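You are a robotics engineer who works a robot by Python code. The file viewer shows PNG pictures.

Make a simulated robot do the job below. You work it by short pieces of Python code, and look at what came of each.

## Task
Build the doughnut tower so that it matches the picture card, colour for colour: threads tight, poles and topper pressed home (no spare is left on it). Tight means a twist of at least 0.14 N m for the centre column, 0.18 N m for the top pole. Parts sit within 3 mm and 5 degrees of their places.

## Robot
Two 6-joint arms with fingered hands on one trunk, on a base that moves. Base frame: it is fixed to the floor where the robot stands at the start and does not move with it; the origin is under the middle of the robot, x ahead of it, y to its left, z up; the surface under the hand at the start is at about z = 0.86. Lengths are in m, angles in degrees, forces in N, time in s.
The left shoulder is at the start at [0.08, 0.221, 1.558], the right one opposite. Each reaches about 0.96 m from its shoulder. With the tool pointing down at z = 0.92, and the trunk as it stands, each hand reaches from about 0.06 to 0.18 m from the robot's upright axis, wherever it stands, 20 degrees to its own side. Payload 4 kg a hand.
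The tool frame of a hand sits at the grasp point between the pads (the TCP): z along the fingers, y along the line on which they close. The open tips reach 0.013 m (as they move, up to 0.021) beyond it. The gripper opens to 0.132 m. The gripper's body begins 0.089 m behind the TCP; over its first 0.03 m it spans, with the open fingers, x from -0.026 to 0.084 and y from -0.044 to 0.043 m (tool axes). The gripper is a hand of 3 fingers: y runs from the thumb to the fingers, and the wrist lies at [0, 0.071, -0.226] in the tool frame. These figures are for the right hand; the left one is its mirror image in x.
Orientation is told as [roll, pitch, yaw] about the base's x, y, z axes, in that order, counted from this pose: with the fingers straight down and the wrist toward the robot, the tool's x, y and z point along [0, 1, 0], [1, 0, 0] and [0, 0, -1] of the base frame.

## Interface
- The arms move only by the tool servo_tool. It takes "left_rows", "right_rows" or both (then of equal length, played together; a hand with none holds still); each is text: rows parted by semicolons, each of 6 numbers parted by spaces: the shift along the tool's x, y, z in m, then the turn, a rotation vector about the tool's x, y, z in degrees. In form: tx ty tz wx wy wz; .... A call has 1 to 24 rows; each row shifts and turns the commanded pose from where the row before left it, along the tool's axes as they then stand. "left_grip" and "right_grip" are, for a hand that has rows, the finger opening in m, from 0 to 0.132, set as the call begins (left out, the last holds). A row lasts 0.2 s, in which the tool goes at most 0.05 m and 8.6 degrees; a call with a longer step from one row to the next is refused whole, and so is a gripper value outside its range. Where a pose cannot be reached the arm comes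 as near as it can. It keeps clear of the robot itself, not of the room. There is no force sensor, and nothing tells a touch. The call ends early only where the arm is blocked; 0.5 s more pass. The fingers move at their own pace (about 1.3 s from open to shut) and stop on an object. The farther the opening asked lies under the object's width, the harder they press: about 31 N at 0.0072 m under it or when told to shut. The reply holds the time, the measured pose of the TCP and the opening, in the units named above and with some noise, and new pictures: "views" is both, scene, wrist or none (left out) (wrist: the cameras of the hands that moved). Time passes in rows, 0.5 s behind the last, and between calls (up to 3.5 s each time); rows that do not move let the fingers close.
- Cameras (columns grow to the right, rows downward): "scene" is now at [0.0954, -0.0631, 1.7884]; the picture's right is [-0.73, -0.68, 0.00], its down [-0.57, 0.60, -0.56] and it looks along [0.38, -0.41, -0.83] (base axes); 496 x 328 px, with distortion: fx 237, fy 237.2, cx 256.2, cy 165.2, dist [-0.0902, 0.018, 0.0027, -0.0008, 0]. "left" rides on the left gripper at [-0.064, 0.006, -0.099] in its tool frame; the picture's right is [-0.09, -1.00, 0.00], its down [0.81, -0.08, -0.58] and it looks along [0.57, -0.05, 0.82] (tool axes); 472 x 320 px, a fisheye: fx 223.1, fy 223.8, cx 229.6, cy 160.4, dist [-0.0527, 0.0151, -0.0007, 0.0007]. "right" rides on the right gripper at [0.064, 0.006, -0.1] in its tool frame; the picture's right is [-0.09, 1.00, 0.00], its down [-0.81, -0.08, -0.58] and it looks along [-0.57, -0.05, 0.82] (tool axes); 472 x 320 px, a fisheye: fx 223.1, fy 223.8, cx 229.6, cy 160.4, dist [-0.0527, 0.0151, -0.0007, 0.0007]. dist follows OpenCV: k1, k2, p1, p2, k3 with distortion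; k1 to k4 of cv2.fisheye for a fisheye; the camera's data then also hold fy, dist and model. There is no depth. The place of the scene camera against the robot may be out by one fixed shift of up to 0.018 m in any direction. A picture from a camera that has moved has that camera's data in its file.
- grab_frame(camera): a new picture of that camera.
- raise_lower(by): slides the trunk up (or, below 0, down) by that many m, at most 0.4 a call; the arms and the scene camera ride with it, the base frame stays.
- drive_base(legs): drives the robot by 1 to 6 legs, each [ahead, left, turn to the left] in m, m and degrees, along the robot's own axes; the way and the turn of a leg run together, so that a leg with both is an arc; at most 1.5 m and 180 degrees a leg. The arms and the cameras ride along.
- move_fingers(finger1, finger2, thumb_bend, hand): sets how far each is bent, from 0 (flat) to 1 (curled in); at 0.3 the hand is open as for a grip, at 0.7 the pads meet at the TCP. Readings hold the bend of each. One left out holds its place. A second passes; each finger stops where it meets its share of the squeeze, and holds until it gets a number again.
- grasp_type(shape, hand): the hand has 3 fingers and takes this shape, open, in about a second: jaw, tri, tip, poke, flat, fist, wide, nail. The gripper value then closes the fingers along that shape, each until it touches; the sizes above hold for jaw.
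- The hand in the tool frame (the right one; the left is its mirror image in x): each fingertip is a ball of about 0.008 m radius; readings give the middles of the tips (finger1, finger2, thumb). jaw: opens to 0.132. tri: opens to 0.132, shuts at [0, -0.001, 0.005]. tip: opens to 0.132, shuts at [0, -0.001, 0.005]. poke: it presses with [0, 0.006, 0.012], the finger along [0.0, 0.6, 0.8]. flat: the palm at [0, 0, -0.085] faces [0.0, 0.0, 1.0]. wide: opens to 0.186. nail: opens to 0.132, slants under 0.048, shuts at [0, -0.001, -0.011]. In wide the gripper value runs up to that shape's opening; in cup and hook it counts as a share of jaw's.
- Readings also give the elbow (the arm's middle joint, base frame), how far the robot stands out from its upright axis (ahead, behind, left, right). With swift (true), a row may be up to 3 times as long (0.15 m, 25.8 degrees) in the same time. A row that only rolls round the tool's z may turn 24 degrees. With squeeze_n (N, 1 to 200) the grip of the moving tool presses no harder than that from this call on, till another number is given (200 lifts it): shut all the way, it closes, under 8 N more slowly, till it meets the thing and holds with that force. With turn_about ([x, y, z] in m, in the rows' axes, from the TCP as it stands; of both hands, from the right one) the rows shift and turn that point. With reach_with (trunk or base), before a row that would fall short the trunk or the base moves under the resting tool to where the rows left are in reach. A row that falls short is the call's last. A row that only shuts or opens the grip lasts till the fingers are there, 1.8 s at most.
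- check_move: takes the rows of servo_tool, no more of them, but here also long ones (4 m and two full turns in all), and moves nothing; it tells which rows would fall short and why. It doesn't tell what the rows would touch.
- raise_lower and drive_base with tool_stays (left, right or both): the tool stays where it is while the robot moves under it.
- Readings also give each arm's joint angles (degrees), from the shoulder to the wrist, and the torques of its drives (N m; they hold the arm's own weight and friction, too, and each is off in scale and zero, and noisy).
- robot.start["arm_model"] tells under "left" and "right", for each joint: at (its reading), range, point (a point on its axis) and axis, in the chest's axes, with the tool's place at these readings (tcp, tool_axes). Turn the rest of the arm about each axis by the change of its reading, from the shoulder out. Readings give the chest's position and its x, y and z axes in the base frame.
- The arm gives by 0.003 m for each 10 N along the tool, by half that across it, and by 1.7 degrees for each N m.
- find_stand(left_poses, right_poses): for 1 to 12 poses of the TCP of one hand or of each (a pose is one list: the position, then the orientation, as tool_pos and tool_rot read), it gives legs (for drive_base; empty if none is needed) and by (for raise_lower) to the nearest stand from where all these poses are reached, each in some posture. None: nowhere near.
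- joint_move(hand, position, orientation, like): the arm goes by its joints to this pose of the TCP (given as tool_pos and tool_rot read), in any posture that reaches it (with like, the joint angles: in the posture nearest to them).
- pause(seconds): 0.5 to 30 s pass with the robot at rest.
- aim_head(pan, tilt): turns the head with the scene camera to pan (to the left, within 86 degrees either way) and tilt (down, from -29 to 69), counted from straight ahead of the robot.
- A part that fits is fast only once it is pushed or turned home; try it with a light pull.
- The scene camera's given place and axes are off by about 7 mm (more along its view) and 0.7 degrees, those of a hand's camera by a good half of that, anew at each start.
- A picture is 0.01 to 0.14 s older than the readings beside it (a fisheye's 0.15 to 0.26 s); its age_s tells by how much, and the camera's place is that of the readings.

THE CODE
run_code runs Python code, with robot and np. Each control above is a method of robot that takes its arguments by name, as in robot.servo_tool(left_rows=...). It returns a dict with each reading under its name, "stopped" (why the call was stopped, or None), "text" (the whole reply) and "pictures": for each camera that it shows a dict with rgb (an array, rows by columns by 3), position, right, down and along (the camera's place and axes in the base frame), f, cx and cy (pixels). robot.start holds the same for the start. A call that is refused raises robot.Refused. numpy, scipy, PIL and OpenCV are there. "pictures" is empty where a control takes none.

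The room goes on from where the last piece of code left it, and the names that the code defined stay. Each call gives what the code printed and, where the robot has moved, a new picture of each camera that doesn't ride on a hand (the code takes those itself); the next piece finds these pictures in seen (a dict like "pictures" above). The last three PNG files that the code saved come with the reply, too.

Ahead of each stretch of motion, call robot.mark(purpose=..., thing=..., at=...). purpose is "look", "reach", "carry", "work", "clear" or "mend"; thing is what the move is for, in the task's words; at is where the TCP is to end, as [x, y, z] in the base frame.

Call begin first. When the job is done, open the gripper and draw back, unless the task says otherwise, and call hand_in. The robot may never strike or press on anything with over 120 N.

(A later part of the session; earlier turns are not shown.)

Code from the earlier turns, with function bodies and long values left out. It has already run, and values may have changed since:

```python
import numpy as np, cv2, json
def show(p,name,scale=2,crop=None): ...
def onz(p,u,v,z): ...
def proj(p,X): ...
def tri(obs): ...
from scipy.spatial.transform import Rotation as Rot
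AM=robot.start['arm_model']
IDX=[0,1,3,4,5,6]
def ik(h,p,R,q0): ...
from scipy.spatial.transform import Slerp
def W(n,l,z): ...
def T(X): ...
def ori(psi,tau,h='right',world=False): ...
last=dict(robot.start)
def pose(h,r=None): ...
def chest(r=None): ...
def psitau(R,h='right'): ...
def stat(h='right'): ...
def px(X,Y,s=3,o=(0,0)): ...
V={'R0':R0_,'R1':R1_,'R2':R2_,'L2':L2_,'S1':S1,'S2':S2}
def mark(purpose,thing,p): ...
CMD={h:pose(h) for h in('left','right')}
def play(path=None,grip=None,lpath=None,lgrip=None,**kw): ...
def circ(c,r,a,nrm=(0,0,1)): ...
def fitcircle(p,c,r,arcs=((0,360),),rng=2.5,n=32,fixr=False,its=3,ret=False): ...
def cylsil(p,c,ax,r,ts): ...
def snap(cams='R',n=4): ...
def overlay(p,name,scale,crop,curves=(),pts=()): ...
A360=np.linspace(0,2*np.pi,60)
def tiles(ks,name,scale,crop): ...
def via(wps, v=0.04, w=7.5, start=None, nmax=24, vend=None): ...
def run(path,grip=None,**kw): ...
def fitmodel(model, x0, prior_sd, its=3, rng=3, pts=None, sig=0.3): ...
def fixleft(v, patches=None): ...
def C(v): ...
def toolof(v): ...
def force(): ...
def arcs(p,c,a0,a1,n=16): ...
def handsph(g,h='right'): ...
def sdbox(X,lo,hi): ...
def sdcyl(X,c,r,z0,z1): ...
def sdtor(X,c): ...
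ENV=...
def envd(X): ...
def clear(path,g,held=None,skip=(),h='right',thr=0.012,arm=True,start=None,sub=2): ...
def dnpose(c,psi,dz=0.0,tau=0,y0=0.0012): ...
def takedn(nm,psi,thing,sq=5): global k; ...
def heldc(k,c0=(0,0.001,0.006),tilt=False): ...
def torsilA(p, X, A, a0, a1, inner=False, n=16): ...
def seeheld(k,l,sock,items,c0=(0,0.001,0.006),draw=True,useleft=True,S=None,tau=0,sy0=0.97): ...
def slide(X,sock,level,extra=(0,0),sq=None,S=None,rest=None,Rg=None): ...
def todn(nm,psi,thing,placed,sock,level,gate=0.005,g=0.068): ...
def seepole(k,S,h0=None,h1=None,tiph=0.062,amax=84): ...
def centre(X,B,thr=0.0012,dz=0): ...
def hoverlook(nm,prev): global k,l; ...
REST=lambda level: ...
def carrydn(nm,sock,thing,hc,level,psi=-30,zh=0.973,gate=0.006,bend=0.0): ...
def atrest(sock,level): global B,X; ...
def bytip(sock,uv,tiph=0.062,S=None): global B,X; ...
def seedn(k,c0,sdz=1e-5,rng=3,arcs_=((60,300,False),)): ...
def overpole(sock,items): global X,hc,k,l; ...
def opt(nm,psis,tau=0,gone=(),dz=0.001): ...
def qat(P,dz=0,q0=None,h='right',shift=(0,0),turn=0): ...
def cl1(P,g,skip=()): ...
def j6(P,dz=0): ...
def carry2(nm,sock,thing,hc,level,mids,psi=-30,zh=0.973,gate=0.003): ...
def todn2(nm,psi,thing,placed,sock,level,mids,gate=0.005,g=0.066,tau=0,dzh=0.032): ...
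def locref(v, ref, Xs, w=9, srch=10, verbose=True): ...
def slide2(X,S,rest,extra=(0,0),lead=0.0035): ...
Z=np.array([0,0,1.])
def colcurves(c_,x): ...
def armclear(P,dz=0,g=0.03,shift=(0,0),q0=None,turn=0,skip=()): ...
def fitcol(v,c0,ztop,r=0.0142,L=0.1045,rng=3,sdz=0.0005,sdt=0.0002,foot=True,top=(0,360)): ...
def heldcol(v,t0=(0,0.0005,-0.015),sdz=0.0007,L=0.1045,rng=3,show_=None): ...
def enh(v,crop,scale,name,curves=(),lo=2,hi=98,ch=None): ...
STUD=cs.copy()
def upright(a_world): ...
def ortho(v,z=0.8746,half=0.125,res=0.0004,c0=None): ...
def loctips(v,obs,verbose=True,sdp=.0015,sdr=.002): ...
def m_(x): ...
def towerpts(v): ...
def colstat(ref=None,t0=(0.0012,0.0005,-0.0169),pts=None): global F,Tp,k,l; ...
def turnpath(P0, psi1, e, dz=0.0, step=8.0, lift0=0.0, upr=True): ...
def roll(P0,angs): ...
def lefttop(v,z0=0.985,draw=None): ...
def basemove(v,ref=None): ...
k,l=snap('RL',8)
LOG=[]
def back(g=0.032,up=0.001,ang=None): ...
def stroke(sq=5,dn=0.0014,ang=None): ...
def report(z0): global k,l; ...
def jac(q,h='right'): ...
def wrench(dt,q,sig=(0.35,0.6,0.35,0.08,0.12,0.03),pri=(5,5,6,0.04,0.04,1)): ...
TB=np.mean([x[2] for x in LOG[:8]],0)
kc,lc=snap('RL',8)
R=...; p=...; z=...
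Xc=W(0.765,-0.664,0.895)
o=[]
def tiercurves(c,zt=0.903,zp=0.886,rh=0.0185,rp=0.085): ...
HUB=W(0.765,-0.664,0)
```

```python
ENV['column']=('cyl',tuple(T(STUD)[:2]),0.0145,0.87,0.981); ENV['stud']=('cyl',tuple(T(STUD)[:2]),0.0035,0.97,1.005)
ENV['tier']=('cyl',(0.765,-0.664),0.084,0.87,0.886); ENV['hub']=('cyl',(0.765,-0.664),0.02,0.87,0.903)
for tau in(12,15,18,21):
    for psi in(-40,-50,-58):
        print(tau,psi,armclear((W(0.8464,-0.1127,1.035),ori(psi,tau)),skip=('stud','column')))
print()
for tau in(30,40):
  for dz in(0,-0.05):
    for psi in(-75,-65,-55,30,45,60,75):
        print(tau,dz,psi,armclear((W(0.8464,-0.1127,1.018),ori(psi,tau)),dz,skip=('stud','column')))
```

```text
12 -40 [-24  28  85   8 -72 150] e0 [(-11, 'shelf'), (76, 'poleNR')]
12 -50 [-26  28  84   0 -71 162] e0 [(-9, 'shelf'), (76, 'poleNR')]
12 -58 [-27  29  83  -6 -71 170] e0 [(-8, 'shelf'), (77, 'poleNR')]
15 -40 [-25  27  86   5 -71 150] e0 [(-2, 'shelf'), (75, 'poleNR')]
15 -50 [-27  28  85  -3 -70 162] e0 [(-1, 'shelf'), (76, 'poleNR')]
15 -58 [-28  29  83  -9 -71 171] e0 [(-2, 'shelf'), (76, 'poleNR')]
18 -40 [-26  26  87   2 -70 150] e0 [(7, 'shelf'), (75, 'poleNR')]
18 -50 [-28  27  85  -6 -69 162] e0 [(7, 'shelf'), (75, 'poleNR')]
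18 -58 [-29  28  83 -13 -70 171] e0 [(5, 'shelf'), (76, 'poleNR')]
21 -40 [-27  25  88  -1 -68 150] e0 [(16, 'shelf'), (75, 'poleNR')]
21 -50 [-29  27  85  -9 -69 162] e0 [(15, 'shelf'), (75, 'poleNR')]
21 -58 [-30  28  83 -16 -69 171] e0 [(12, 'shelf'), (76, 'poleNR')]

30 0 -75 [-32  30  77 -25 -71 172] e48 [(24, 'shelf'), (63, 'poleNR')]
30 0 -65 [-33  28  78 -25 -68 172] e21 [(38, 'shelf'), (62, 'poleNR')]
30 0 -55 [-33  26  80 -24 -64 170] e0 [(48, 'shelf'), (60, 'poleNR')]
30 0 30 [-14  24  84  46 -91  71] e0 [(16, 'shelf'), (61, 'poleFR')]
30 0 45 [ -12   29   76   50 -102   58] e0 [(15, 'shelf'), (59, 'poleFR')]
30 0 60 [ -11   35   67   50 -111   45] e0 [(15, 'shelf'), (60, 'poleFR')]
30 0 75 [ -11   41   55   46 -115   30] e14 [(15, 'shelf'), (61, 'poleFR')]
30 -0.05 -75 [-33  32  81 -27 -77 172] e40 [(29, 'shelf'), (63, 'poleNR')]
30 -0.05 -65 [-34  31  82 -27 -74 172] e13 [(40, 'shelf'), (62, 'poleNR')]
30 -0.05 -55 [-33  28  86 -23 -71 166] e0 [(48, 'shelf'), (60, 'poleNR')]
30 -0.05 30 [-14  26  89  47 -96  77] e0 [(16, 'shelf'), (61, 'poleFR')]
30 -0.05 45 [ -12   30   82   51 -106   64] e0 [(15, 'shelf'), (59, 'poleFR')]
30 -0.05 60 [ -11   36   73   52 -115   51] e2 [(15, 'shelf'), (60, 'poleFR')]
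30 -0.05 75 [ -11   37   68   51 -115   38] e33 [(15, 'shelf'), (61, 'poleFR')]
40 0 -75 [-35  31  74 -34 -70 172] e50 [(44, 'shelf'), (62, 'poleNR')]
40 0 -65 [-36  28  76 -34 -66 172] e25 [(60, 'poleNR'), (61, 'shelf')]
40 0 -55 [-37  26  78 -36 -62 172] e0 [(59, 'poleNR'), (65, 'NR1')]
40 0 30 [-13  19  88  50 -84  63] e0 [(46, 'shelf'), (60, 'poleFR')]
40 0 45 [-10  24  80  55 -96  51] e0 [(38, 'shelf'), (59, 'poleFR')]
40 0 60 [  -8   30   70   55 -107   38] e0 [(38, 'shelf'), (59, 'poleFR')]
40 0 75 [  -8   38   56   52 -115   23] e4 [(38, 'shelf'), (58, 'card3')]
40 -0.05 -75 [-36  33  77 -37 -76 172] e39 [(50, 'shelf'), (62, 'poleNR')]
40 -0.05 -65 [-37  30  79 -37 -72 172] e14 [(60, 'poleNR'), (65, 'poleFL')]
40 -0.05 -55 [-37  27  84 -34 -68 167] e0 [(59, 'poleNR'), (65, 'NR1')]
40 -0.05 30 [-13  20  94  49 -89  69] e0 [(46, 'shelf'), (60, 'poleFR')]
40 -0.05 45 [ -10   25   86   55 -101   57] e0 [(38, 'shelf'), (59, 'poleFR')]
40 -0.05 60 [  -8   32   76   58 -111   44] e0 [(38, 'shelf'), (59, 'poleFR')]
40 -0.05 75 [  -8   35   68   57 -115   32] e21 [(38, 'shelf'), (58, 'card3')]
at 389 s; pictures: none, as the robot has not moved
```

```python
p,R=CMD['right']; Rt_=ori(-45,20)
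ph=W(0.765,-0.664,0.936)-Rt_@[0,0.001,0.005]
path=[(p,R)]+via([(p+W(0,-0.001,0.028),ori(-53,6)),(p+W(-0.008,-0.05,0.046),ori(-50,16)),(W(0.785,-0.48,1.008),Rt_),(W(0.767,-0.615,0.985),Rt_),(ph,Rt_)])
b=clear(path,0.054,thr=0.025,sub=4)
assert min(v[0] for v in b.values())>0.006
mark('reach','tier plate',W(0.765,-0.664,0.906))
run(path,0.054,squeeze_n=8); stat()
k,l,s=snap('RLS',6); fixleft(l); print(lefttop(l,0.98),basemove(l))
overlay(C(k),'a.png',3,(60,0,420,300),tiercurves(HUB)); show(V[l],'b.png',7,(265,20,420,160))
```

```text
rows 20 near: column 7mm(3,finger), stud 10mm(3,finger), NR1 14mm(0,finger), FL1 15mm(0,finger), toppole 15mm(13,finger), shelf 16mm(2,wrist), poleNR 18mm(0,finger), poleFL 19mm(0,finger), hub 24mm(19,finger) q_end [ 38.  17.  84.  38. -79.  90.]
right T [ 0.7639 -0.6618  0.9395] psi,tau,roll [-45.1  19.9   0. ] err mm [-0.6  0.3 -1.2] deg [ 0.07  0.07 -0.1 ] gap 0.0549 q [38.4, 15.9, 0.0, 85.5, 38.1, -79.0, 89.8] chest z 1.4723 t 395.6
(0.11, 0.98011, [0.62, 0.1, 0.16]) (array([0.84, 0.24, 0.32]), np.float64(0.04))
at 396 s; pictures: scene, a.png, b.png
```

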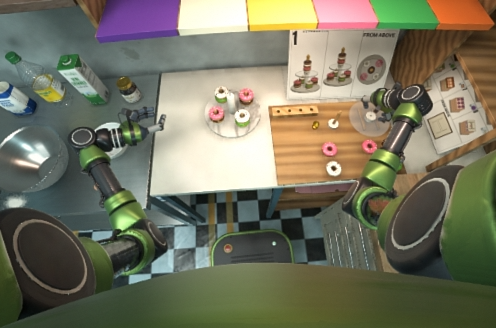

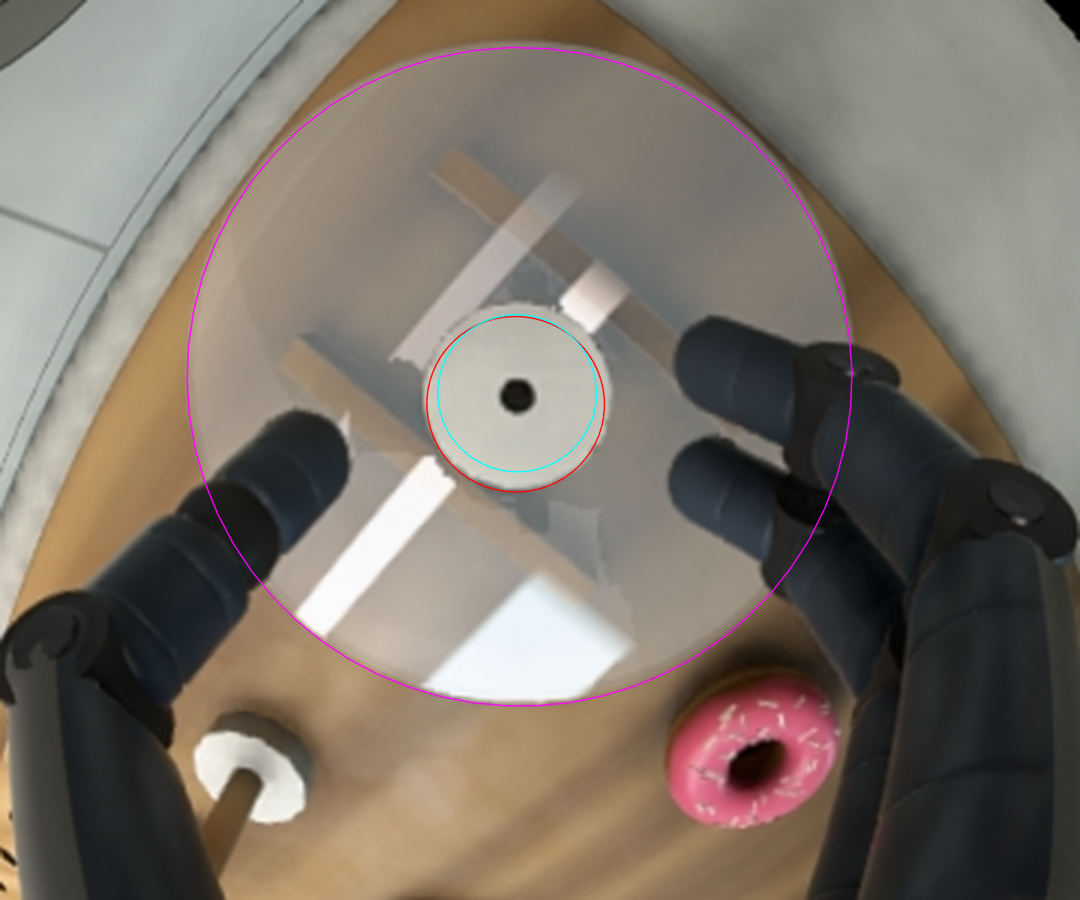

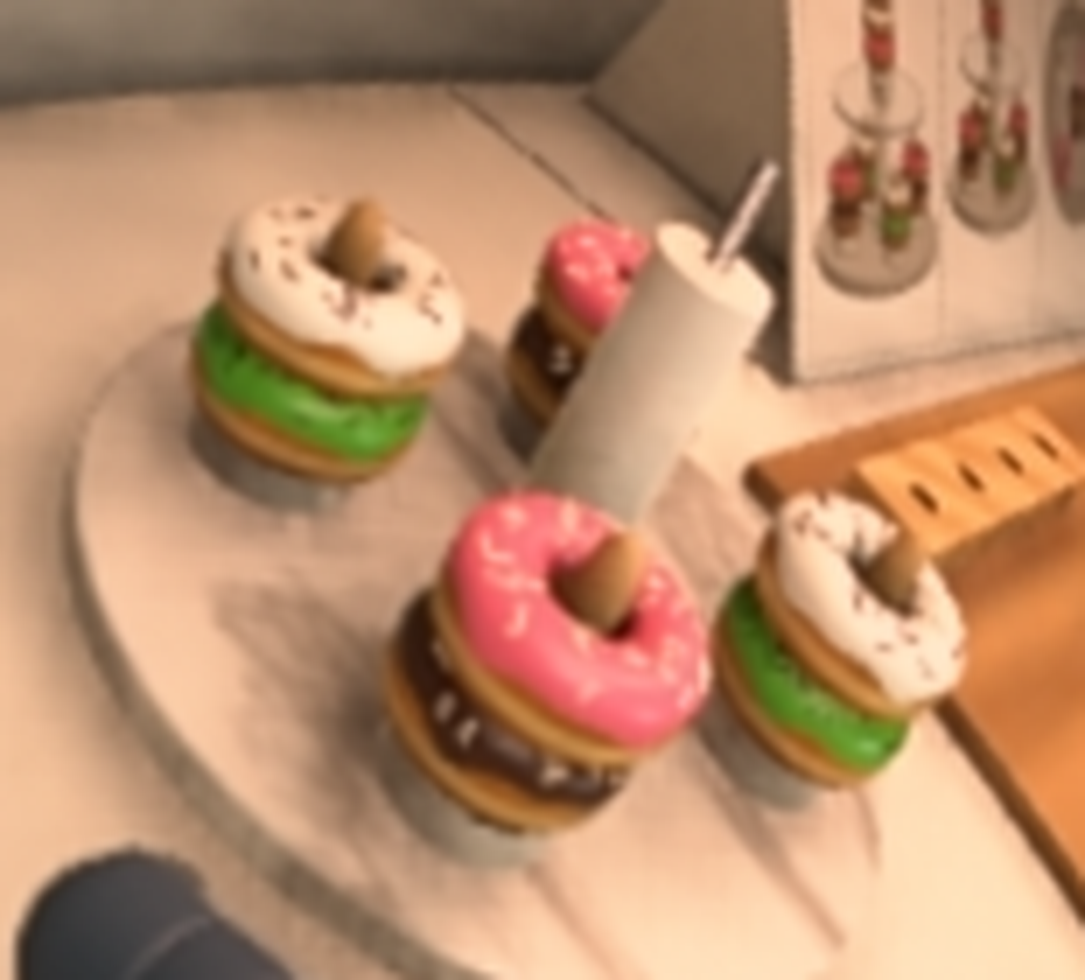

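```python
KT=k
ch,rh,sd=fitcircle(C(k),np.r_[onz(C(k),*px(517,396,3,(60,0)),0.903)],0.0036,rng=2); print('hole',T(ch),rh,sd)
ct,rt,sd=fitcircle(C(k),ch,0.0198,rng=2); print('hub',T(ct),rt,sd)
cp_,rp,sd=fitcircle(C(k),ch-[0,0,0.017],0.0852,arcs=((-110,20),(110,170)),rng=3); print('plate',T(cp_),rp,sd)
uk=proj(C(k),ch)[0]
for v,u in(('R151',px(612,44,6,(270,0))),('R155',px(511,485,14,(385,190))),('R5',px(574,418,12,(335,105)))):
    X_,e=tri([(C(k),*uk),(C(v),*u)]); print(v,T(X_),e)
for v in('R152','R153'):
    c2_,r2,sd=fitcircle(C(v),ch,0.0036,rng=4); X_,e=tri([(C(k),*uk),(C(v),*proj(C(v),c2_)[0])]); print(v,T(X_),e,r2)
# plate height against the hub's top in the side views
for v in('R151','R153'):
    c_=C(v); hv,_,_=fitcircle(c_,ch,0.0036,rng=4)
    def m_(x): return [(c_,circ(hv+[0,0,x[0]],x[1],np.radians(np.linspace(a0,a1,14)))) for a0,a1 in((20,80),(80,150),(150,200))]
    x,res,E=fitmodel(m_,[-0.017,0.085],[.005,.0002],rng=4,its=5); print(v,x,res)
overlay(C('R153'),'a.png',7,(300,0,460,110),[X_ for _,X_ in m_(x)]+[circ(hv,0.02,A360),circ(hv-[0,0,0.016],0.02,A360)])
enh(k,(195,92,270,170),12,'b.png')
```

```text
hole [ 0.7658 -0.6658  0.903 ] 0.00355148027757042 0.08499633163258145
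hub [ 0.7658 -0.6656  0.903 ] 0.019513712667589937 0.4555794558485045
plate [ 0.7657 -0.6653  0.886 ] 0.08537159798402554 0.459536563491821
R151 [ 0.7659 -0.6658  0.9019] [array([-0.1, -0.4]), array([0.1, 0.3])]
R155 [ 0.7656 -0.6655  0.9007] [array([0.1, 0.1]), array([ 0., -0.])]
R5 [ 0.767  -0.6653  0.9034] [array([-2. , -0.6]), array([0.5, 0.4])]
R152 [ 0.766  -0.6656  0.8989] [array([-0.3, -0.9]), array([0.2, 0.7])] 0.003453618497156843
R153 [ 0.7663 -0.666   0.9018] [array([-0.3, -1. ]), array([0.3, 0.8])] 0.0034760501743834474
R151 [-0.0149  0.0844] [0.56, 0.53, 0.19]
R153 [-0.0148  0.0844] [0.75, 0.57, 0.18]
at 396 s; pictures: a.png, b.png
```

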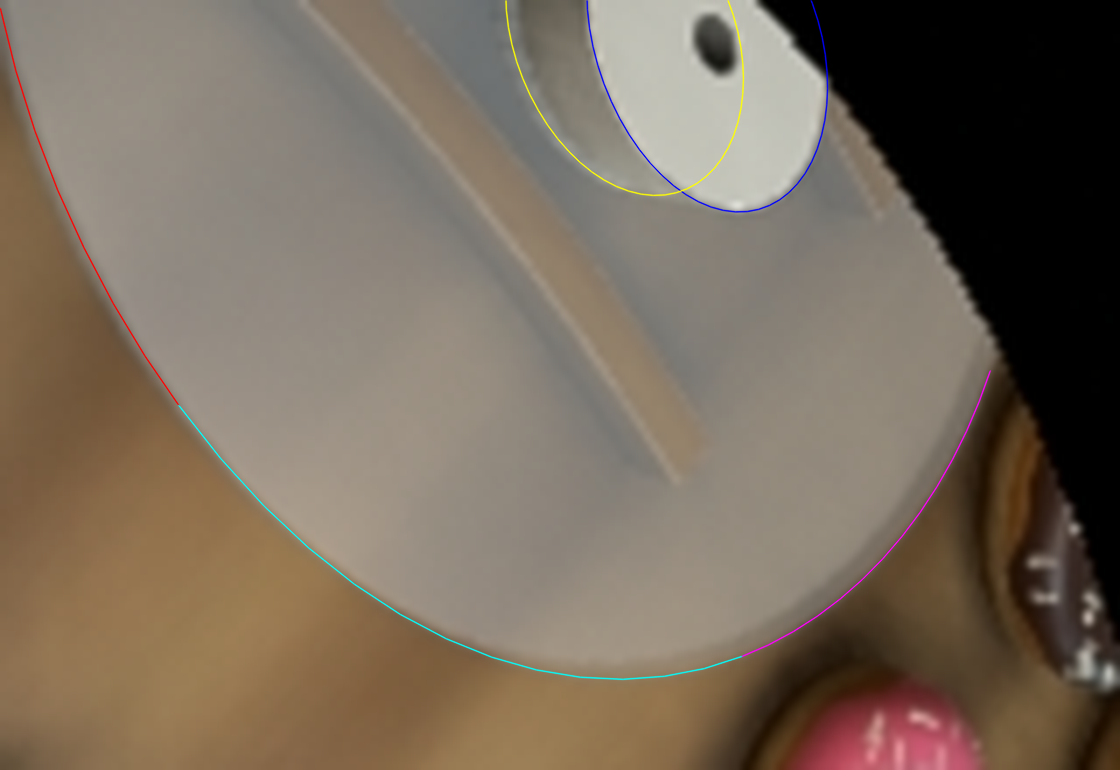

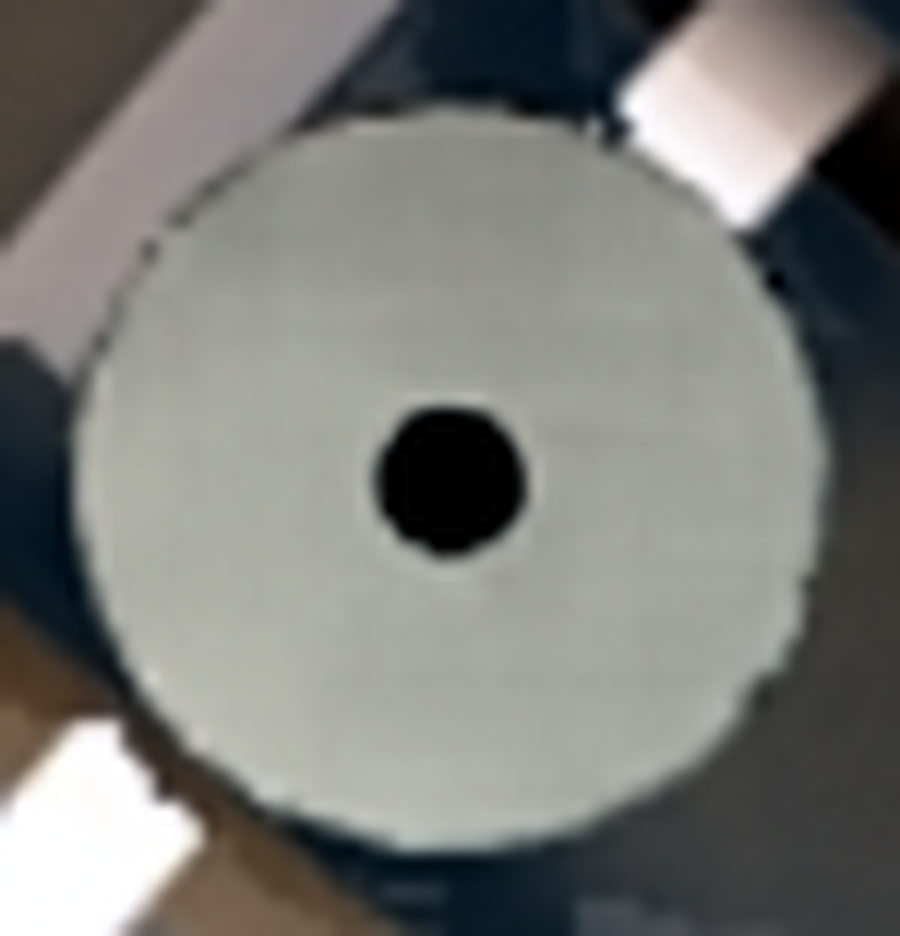

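```python
def ori3(psi,tau,rho): return ori(psi,tau)@Rot.from_euler('x',rho,degrees=True).as_matrix()
for tau,rho in((12,0),(12,2.5),(14,1),(14,3),(10,3),(10,5),(16,2)):
    R_=ori3(-55,tau,rho); h=np.array([(R_@t)[2] for t in([0.012,0.026,0.005],[-0.012,0.026,0.005],[0,-0.0285,0.004])]); zt=0.003+0.0112-h.min()
    print(tau,rho,'tips over plate',((h-h.min()+0.0112)*1000).round(1),[armclear((W(0.8464,-0.1127,1.0065+zt),ori3(psi,tau,rho)),skip=('stud','column')).split('e0 ')[-1][:15] for psi in(-45,-52,-57)])
edge=lambda n_,z_:np.array([W(n_,l_,z_) for l_ in np.linspace(-0.5,0.15,30)])
overlay(C('S100'),'a.png',5,(150,0,400,200),[edge(0.80,1.279),edge(0.80,1.30)])
overlay(C('S62'),'b.png',5,(150,0,400,160),[edge(0.80,1.279),edge(0.80,1.30)])
overlay(C(s),'c.png',5,(150,0,400,100),[edge(0.80,1.279),edge(0.80,1.30)])
```

```text
12 0 tips over plate [16.2 11.2 14.7] ["[(-6, 'shelf'),", "[(-4, 'shelf'),", "[(-4, 'shelf'),"]
12 2.5 tips over plate [16.2 11.2 17. ] ["[(1, 'shelf'), ", "[(3, 'shelf'), ", "[(3, 'shelf'), "]
14 1 tips over plate [17.  11.2 16. ] ["[(2, 'shelf'), ", "[(3, 'shelf'), ", "[(3, 'shelf'), "]
14 3 tips over plate [17.  11.2 17.8] ["[(7, 'shelf'), ", "[(9, 'shelf'), ", "[(9, 'shelf'), "]
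10 3 tips over plate [15.4 11.2 17.1] ["[(-3, 'shelf'),", "[(0, 'shelf'), ", "[(1, 'shelf'), "]
10 5 tips over plate [15.4 11.2 18.9] ["[(2, 'shelf'), ", "[(5, 'shelf'), ", "[(7, 'shelf'), "]
16 2 tips over plate [17.8 11.2 17.3] ["[(10, 'shelf'),", "[(11, 'shelf'),", "[(10, 'shelf'),"]
at 396 s; pictures: a.png, b.png, c.png
```

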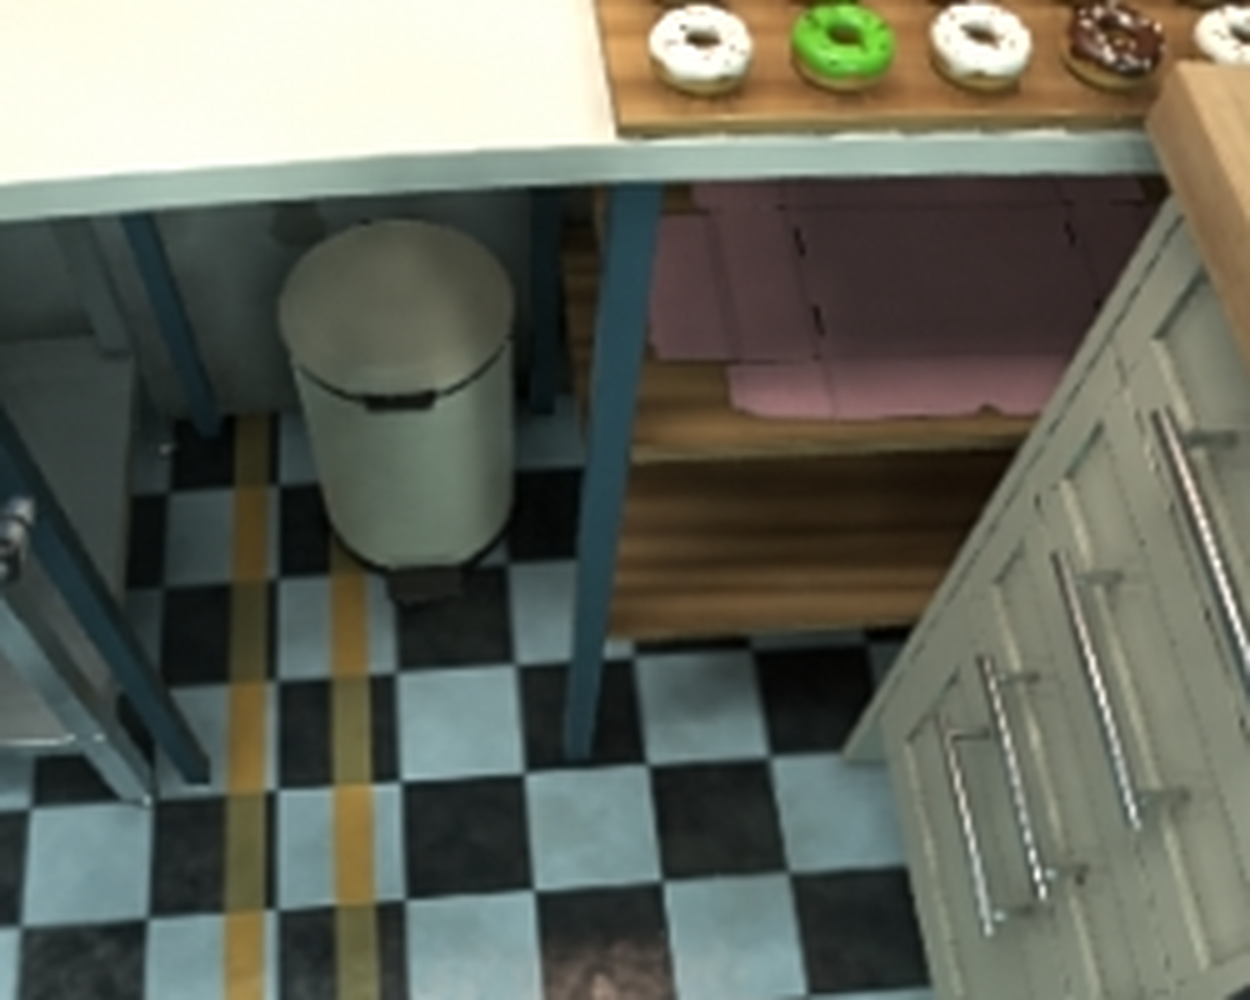

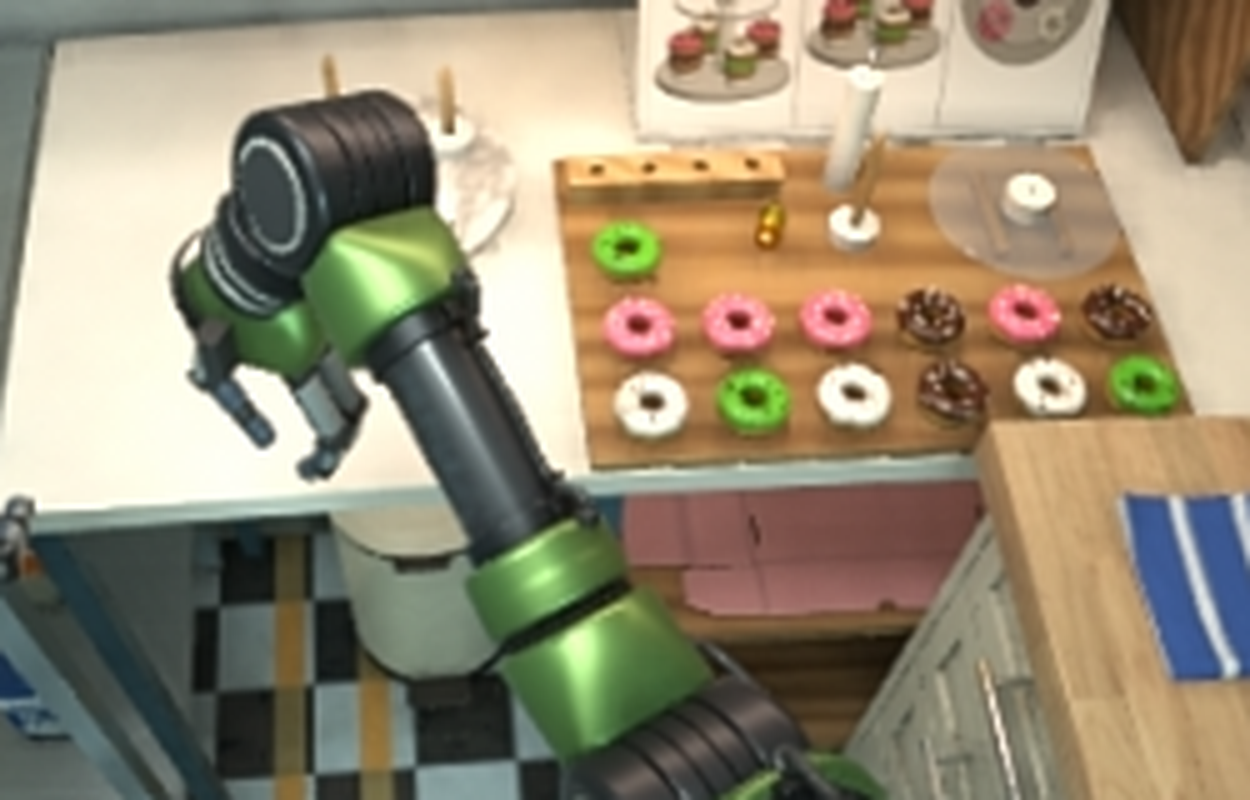

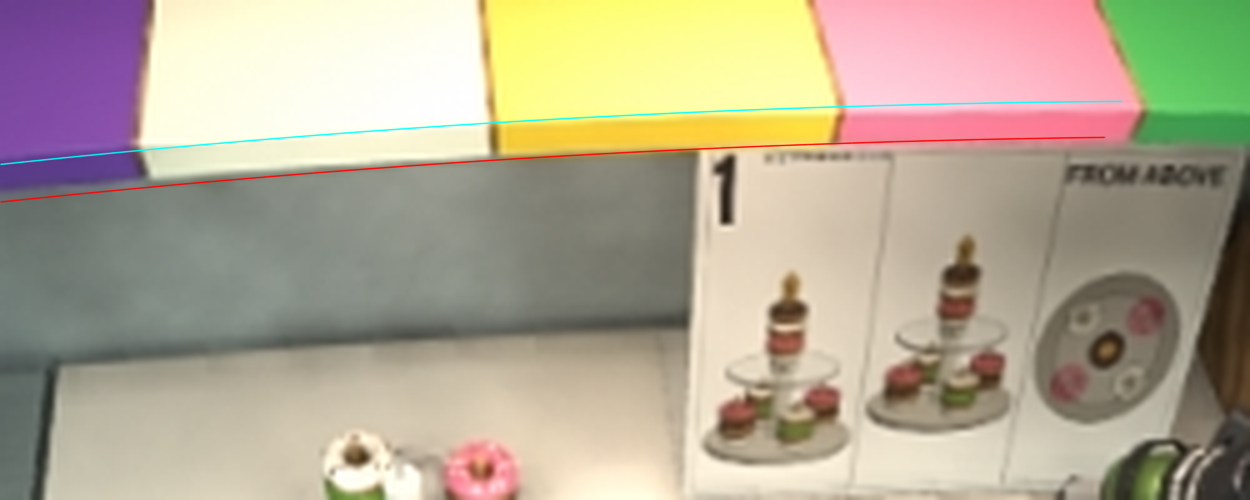

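```python
def wristgeo(q,ch=None):
    cp,cR=ch or chest(); m=AM['right']; R=np.eye(3); t=np.zeros(3)
    for i in range(5):
        if i==2: continue
        p=np.array(m['point'][i]); a=np.array(m['axis'][i],float); a/=np.linalg.norm(a); Ri=Rot.from_rotvec(a*np.radians(q[i]-m['at'][i])).as_matrix(); t=t+R@(p-Ri@p); R=R@Ri
    a=np.array(m['axis'][5],float); a/=np.linalg.norm(a)
    return cR@(R@np.array(m['point'][5])+t)+cp,cR@R@a
wc,wa=wristgeo(np.array(last['right_joint angles'])); print(T(wc),T(wa))
def wcyl(wc,wa,r,h): return [circ(wc+wa*h,r,A360,wa),circ(wc-wa*h,r,A360,wa)]+cylsil(C(s),wc,wa,r,np.linspace(-h,h,5))
overlay(C(s),'a.png',16,(380,72,440,122),wcyl(wc,wa,0.04,0.04))
```

```text
[ 0.6548 -0.657   1.1531] [-0.3883 -0.6946 -0.6056]
at 396 s; pictures: a.png
```

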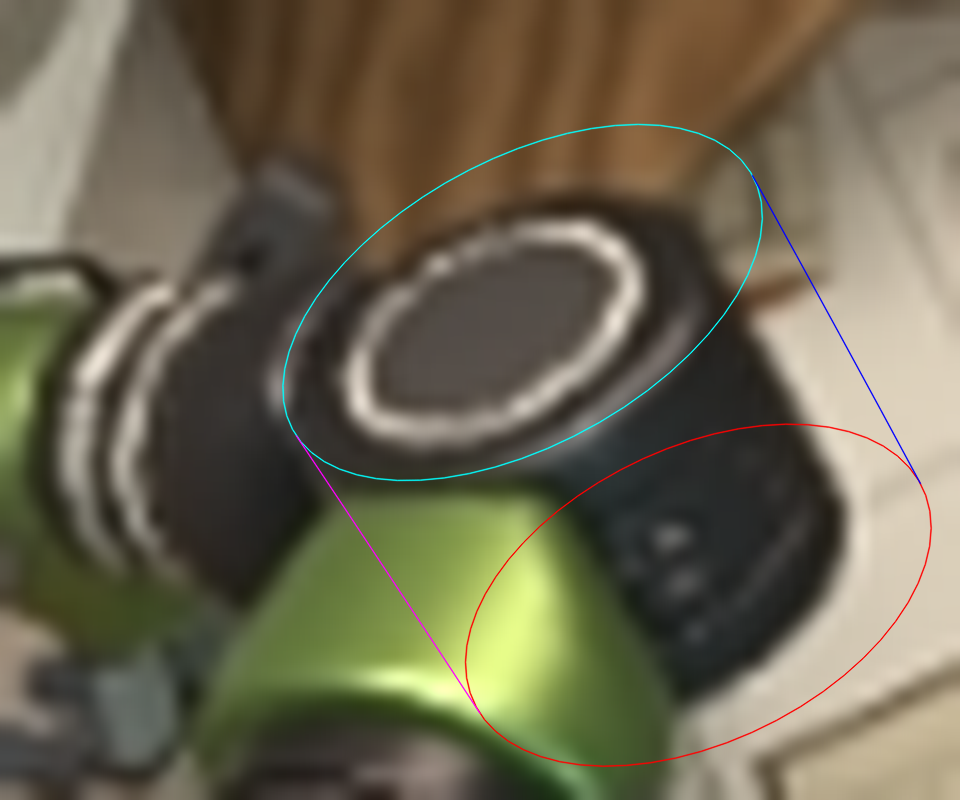

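```python
def wristgap(P):
    cp,cR=chest(); q,e=ik('right',cR.T@(P[0]-cp),cR.T@P[1],np.array([-20,30,0,70,10,-80,150.])); wc,wa=wristgeo(q)
    X_=np.vstack([circ(wc+wa*h,0.036,A360,wa) for h in np.linspace(-0.038,0.038,5)])
    return round(float(sdbox(T(X_),(0.80,-1,1.279),(1.1,1,1.3)).min())*1000,1),q[IDX].round(0)
RH=ori3(-48,13.5,1.5)
print([wristgap((W(0.8464,-0.1127,z),RH)) for z in(1.028,1.033)])
HUBC=np.r_[ch[:2],0.9012]; ENV['tier']=('cyl',tuple(T(ch)[:2]),0.085,0.87,0.887); ENV['hub']=('cyl',tuple(T(ch)[:2]),0.02,0.87,0.9012)
off=toolof(k)[0]-CMD['right'][0]; offr=pose('right')[0]-CMD['right'][0]; print(T(off)*1000,T(offr)*1000)
pg=HUBC-RH@[0,0.0013,0.005]; pg[2]=0.8985-(RH@[-0.012,0.029,0.005])[2]; print(T(pg))
pg=pg-off*[1,1,0]
p,R=CMD['right']; sl=Slerp([0,1],Rot.from_matrix([R,RH]))
path=[(p+(pg-p)*[a,a,b_],sl(a).as_matrix()) for a,b_ in((0.5,0.15),(0.9,0.45),(1,0.75),(1,0.93),(1,1))]
clear(path,0.048,thr=0.01)
TQ0=np.array(last['right_joint torques'])
play(path,0.048); stat(); print(last['right_joint torques'],last['right_fingertips'])
k=snap('R',6); pt,Rt=toolof(k)
c1,r1,sd=fitcircle(C(k),HUBC,0.0198,rng=4); c0_,r0,sd0=fitcircle(C(k),HUBC,0.0035,rng=4); cp1,rp1,sdp=fitcircle(C(k),HUBC-[0,0,0.0145],0.085,arcs=((-110,20),),rng=4)
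print('hub',T(c1-HUBC)*1000,r1,sd,'hole',T(c0_-HUBC)*1000,r0,'in tool',((c1-pt)@Rt*1000).round(1))
overlay(C(k),'a.png',4,(110,30,370,240),[circ(c1,r1,A360),circ(c1-[0,0,0.0142],r1,A360)])
```

```text
[(10.0, array([-26.,  27.,  85.,   1., -68., 159.])), (6.6, array([-26.,  27.,  86.,   1., -69., 159.]))]
[-1.1858 -0.247  -3.5898] [-0.5618  0.2779 -1.1985]
[ 0.7659 -0.6641  0.9069]
rows 5 near: tier 0mm(4,finger), hub 3mm(3,finger) q_end [ 39.  20.  74.  40. -77.  91.]
right T [ 0.7654 -0.6637  0.9076] psi,tau,roll [-47.8  13.4  -1.4] err mm [-1.7  0.2  0.7] deg [ 0.04  0.11 -0.15] gap 0.0482 q [38.9, 19.8, 0.0, 75.5, 39.7, -77.7, 91.9] chest z 1.4723 t 397.2
[-0.55, 14.46, -0.45, 5.79, 0.39, 0.25, 0.11] [[0.0117, 0.0316, 0.0052], [-0.0116, 0.0306, 0.0051], [-0.0001, -0.0324, 0.0038]]
hub [0.073  1.5204 0.    ] 0.02006257009468826 0.421125628502948 hole [0.1135 1.4397 0.    ] 0.0036579727224282724 in tool [-0.8  1.9  5.9]
at 397 s; pictures: scene, a.png
```

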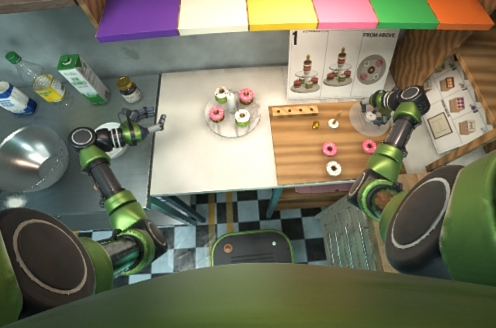

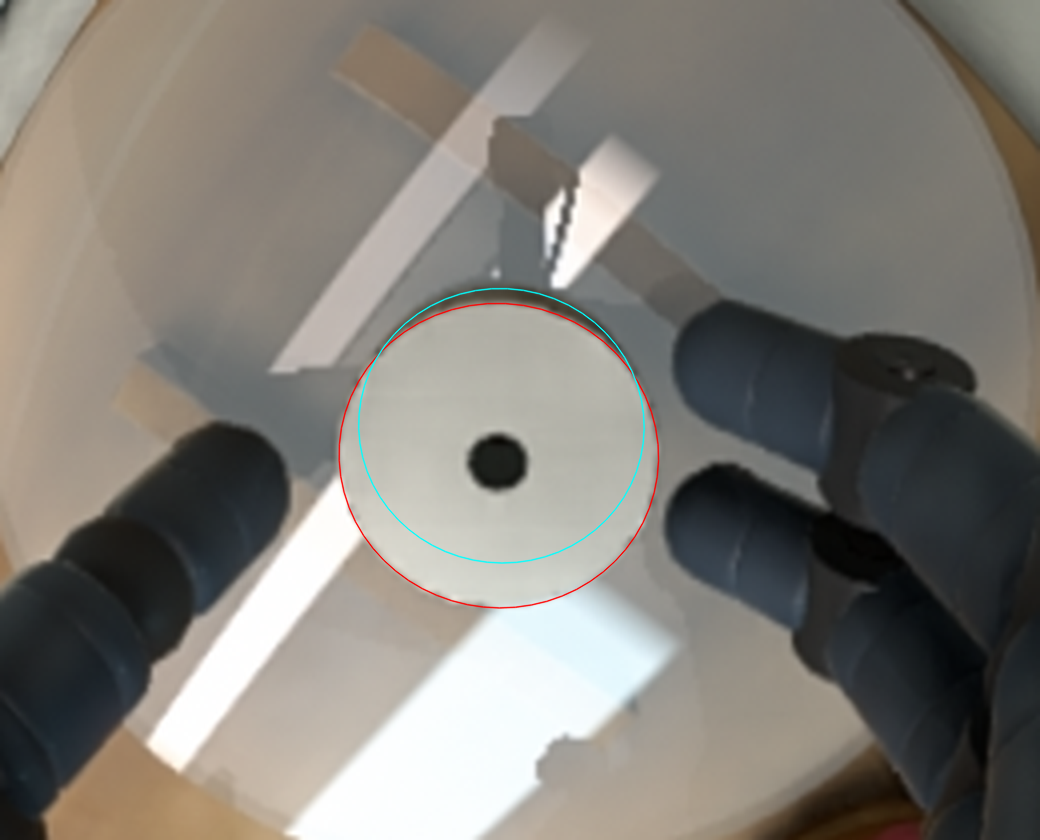

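```python
TQ0=np.array(last['right_joint torques']); kb=k
p,R=CMD['right']; pg=p+R@[-0.0005,0.0005,0]-[0,0,0.0015]
play([(pg,R)]); print(np.round(force(),1),last['right_joint torques'])
play([(pg,R)],0.0,squeeze_n=10); stat(); print(np.round(force(),1),last['right_joint torques'],last['right_fingertips'])
k=snap('R',6)
def heldhub(v,c0=(0,0.0013,0.0045),draw=None,a0=None,arcs_=((-120,-20),(-20,40))):
    c_=C(v); pt,Rt=toolof(v); a0=RH.T@Z if a0 is None else a0
    def geo(x):
        a=Rt@(a0+[x[3],x[4],0]); a/=np.linalg.norm(a); return pt+Rt@x[:3],a
    ps=psitau(Rt)[0]+48
    def model(x):
        X_,a=geo(x)
        return [(c_,circ(X_,0.02,np.radians(np.linspace(-150,60,24)+ps),a)),(c_,circ(X_,0.02,np.radians(np.linspace(70,190,12)+ps),a)),(c_,circ(X_,0.00358,A360[::3],a))]+[(c_,circ(X_-a*0.0145,RPL,np.radians(np.linspace(b0,b1,14)+ps),a)) for b0,b1 in arcs_]
    x,res,E=fitmodel(model,np.r_[c0,0,0],[.003,.003,.002,.03,.03],rng=4,its=6)
    X_,a=geo(x); print('hub top in tool',(x[:3]*1000).round(1),'tilt',np.degrees(T(a)[:2]).round(1),res)
    if draw: overlay(c_,draw,3,(60,0,420,300),[Y for _,Y in model(x)])
    return X_,a
RPL=0.0855
heldhub(kb,c0=(-0.0008,0.0019,0.0059),arcs_=((-125,-80),(-20,40),(80,130)))
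Xh,ah=heldhub(k,draw='a.png',arcs_=((-125,-80),(-20,40),(80,130)))
```

```text
[3.7 2.1] [0.12, 12.35, -0.49, 4.93, 0.09, 0.05, 0.16]
right T [ 0.7656 -0.6638  0.9072] psi,tau,roll [-47.7  13.5  -1.1] err mm [-0.8  0.1  1.9] deg [-0.24  0.27 -0.05] gap 0.0345 q [39.0, 19.7, 0.0, 75.6, 39.6, -77.8, 91.8] chest z 1.4717 t 399.1
[2.6 2.1] [-1.35, 12.94, -0.71, 4.91, 1.1, -0.01, 0.25] [[0.012, 0.0247, 0.006], [-0.0122, 0.0244, 0.0045], [-0.0005, -0.0281, 0.0041]]
hub top in tool [-0.3  1.9  5.1] tilt [-0.2 -0.1] [0.52, 0.56, 0.17, 0.14, 0.76, 0.16]
hub top in tool [-0.4  0.3  5. ] tilt [-0.3 -0.1] [0.61, 0.66, 0.16, 0.15, 0.69, 0.21]
at 399 s; pictures: scene, a.png
```

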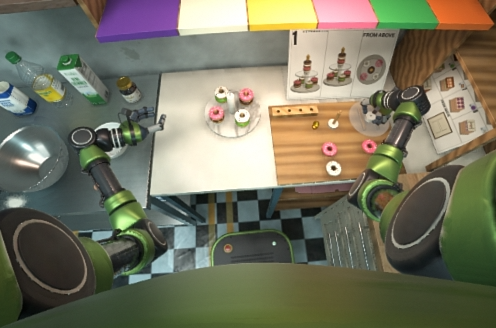

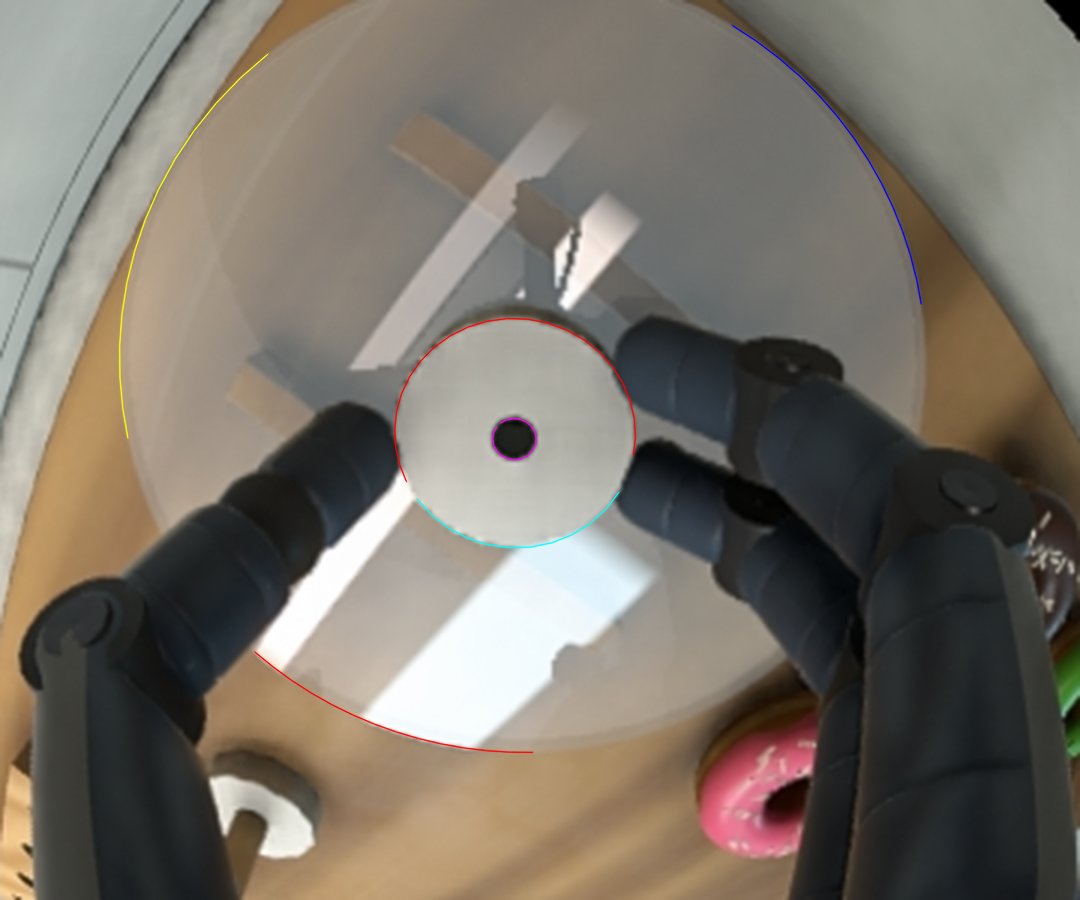

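```python
mark('carry','tier plate',np.r_[STUD[:2],1.003])
p,R=CMD['right']
play([(p+[0,0,z],R) for z in(0.003,0.007,0.011)]); stat(); print(last['right_fingertips'])
k=snap('R',6); Xh,ah=heldhub(k,c0=(0,0.0003,0.005),draw='a.png',arcs_=((-125,-80),(-20,40),(80,130)))
```

```text
right T [ 0.7665 -0.6628  0.9154] psi,tau,roll [-47.7  13.4  -1.5] err mm [ 0.1  1.1 -0.9] deg [ 0.11  0.04 -0.05] gap 0.0335 q [39.0, 19.5, 0.0, 77.3, 39.7, -78.9, 92.7] chest z 1.4714 t 400.3
[[0.0116, 0.0228, 0.0052], [-0.0124, 0.0226, 0.0046], [-0.0004, -0.0259, 0.0042]]
hub top in tool [-0.6  0.1  5.2] tilt [-0.1 -0.6] [0.95, 0.68, 0.18, 0.16, 0.9, 0.24]
at 400 s; pictures: scene, a.png
```

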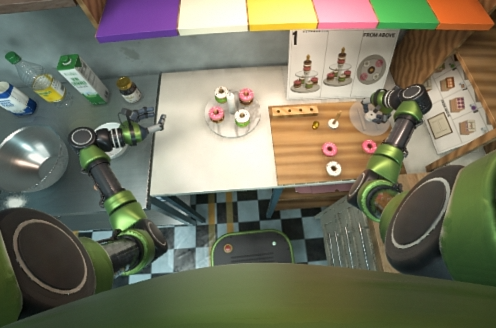

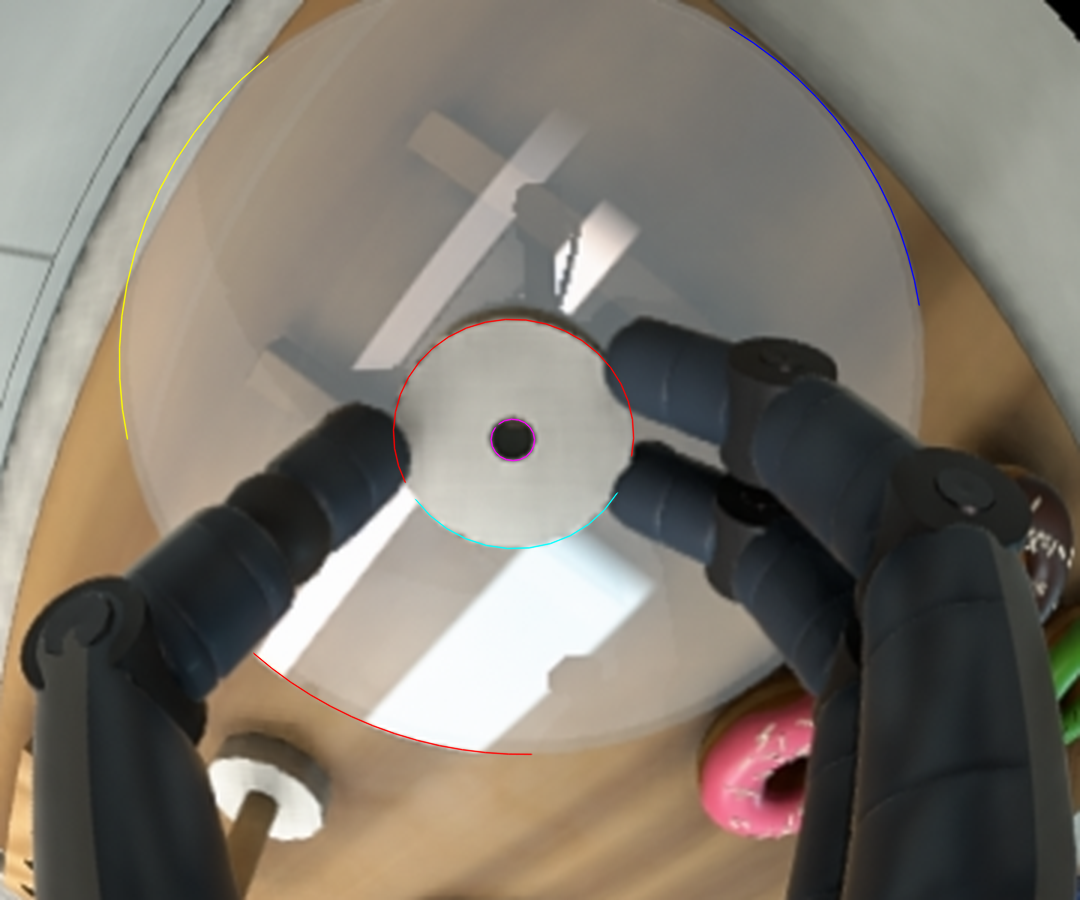

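```python
Tp_,F_=heldcol('R153'); a_=(Tp_-F_)/np.linalg.norm(Tp_-F_); u_=np.array(px(274,1036,6,(185,55)))
hs=np.linspace(0.015,0.03,151); SL=hs[np.argmin([np.linalg.norm(proj(C('R153'),Tp_+a_*h)[0]-u_) for h in hs])]; print('stud length',SL)
ENV['stud']=('cyl',tuple(T(STUD)[:2]),0.0035,0.97,0.980+SL)
ENV.pop('tier'); ENV.pop('hub')
pt,Rt=toolof(k); hh=(Xh-pt)@Rt; aa=ah@Rt
HT=np.vstack([np.c_[circ(hh-aa*0.016,r_,np.radians(np.arange(0,360,360/n_)),aa),np.full(n_,0.002)] for r_,n_ in((0.084,90),(0.07,60),(0.056,50),(0.042,40),(0.028,30),(0.014,14))])
p,R=CMD['right']; Rg=upright(ah)@R
eo=W(-0.8,-0.6,0)*0.027; pe=np.r_[(STUD+eo-Rg@hh)[:2],0.980+SL+0.004+0.0175+0.005]; print(T(pe))
path=via([(p+W(-0.002,0.006,0.05),Rg),(W(0.762,-0.615,1.012),Rg),(W(0.775,-0.40,1.033),Rg),(W(0.80,-0.20,pe[2]+0.002),Rg),(pe,Rg)],v=0.036)
b=clear(path,0.034,held=HT,thr=0.02,sub=4,skip=('tray','table')); print([wristgap(P)[0] for P in path[-6:]])
assert min(v[0] for n_,v in b.items() if n_ not in('shelf','stud'))>0.008 and b['stud'][0]>0.0025
run(path); stat(); print(last['right_fingertips'])
k,l,s=snap('RLS',8); fixleft(l)
Xh,ah=heldhub(k,c0=hh,draw='a.png',arcs_=((-125,-80),(-20,40),(80,130)))
overlay(C(l),'b.png',8,(300,0,440,120),[circ(Xh,0.02,A360,ah),circ(Xh-ah*0.0175,RPL,A360,ah),np.array([np.r_[STUD[:2],0.98],np.r_[STUD[:2],0.98+SL]])])
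```

```text
top in tool [  0.3   0.2 -16.4] foot in tool [ 1.   0.6 88.1] tilt [-0.02  0.53] [0.75, 0.27, 0.31, 0.8, 0.3, 1.14]
stud length 0.0283
[ 0.824  -0.128   1.0348]
rows 20 near: stud 3mm(19,held), toppole 19mm(4,held), shelf 19mm(19,wrist) q_end [-26.  23.  92.   0. -72. 159.]
[63.1, 57.0, 50.3, 41.2, 29.8, 24.5]
right T [ 0.8237 -0.1266  1.0358] psi,tau,roll [-47.8  13.7  -1.1] err mm [-0.3  1.4  1. ] deg [ 0.26  0.07 -0.16] gap 0.0331 q [-25.6, 22.6, 0.0, 93.2, 0.6, -72.7, 158.8] chest z 1.4711 t 405.7
[[0.0116, 0.0228, 0.0052], [-0.0124, 0.0226, 0.0046], [-0.0002, -0.0259, 0.0033]]
hub top in tool [-1.6  0.2  7.1] tilt [-0.5  1.1] [1.02, 1.02, 0.78, 0.6, 0.71, 0.67]
at 406 s; pictures: scene, a.png, b.png
```

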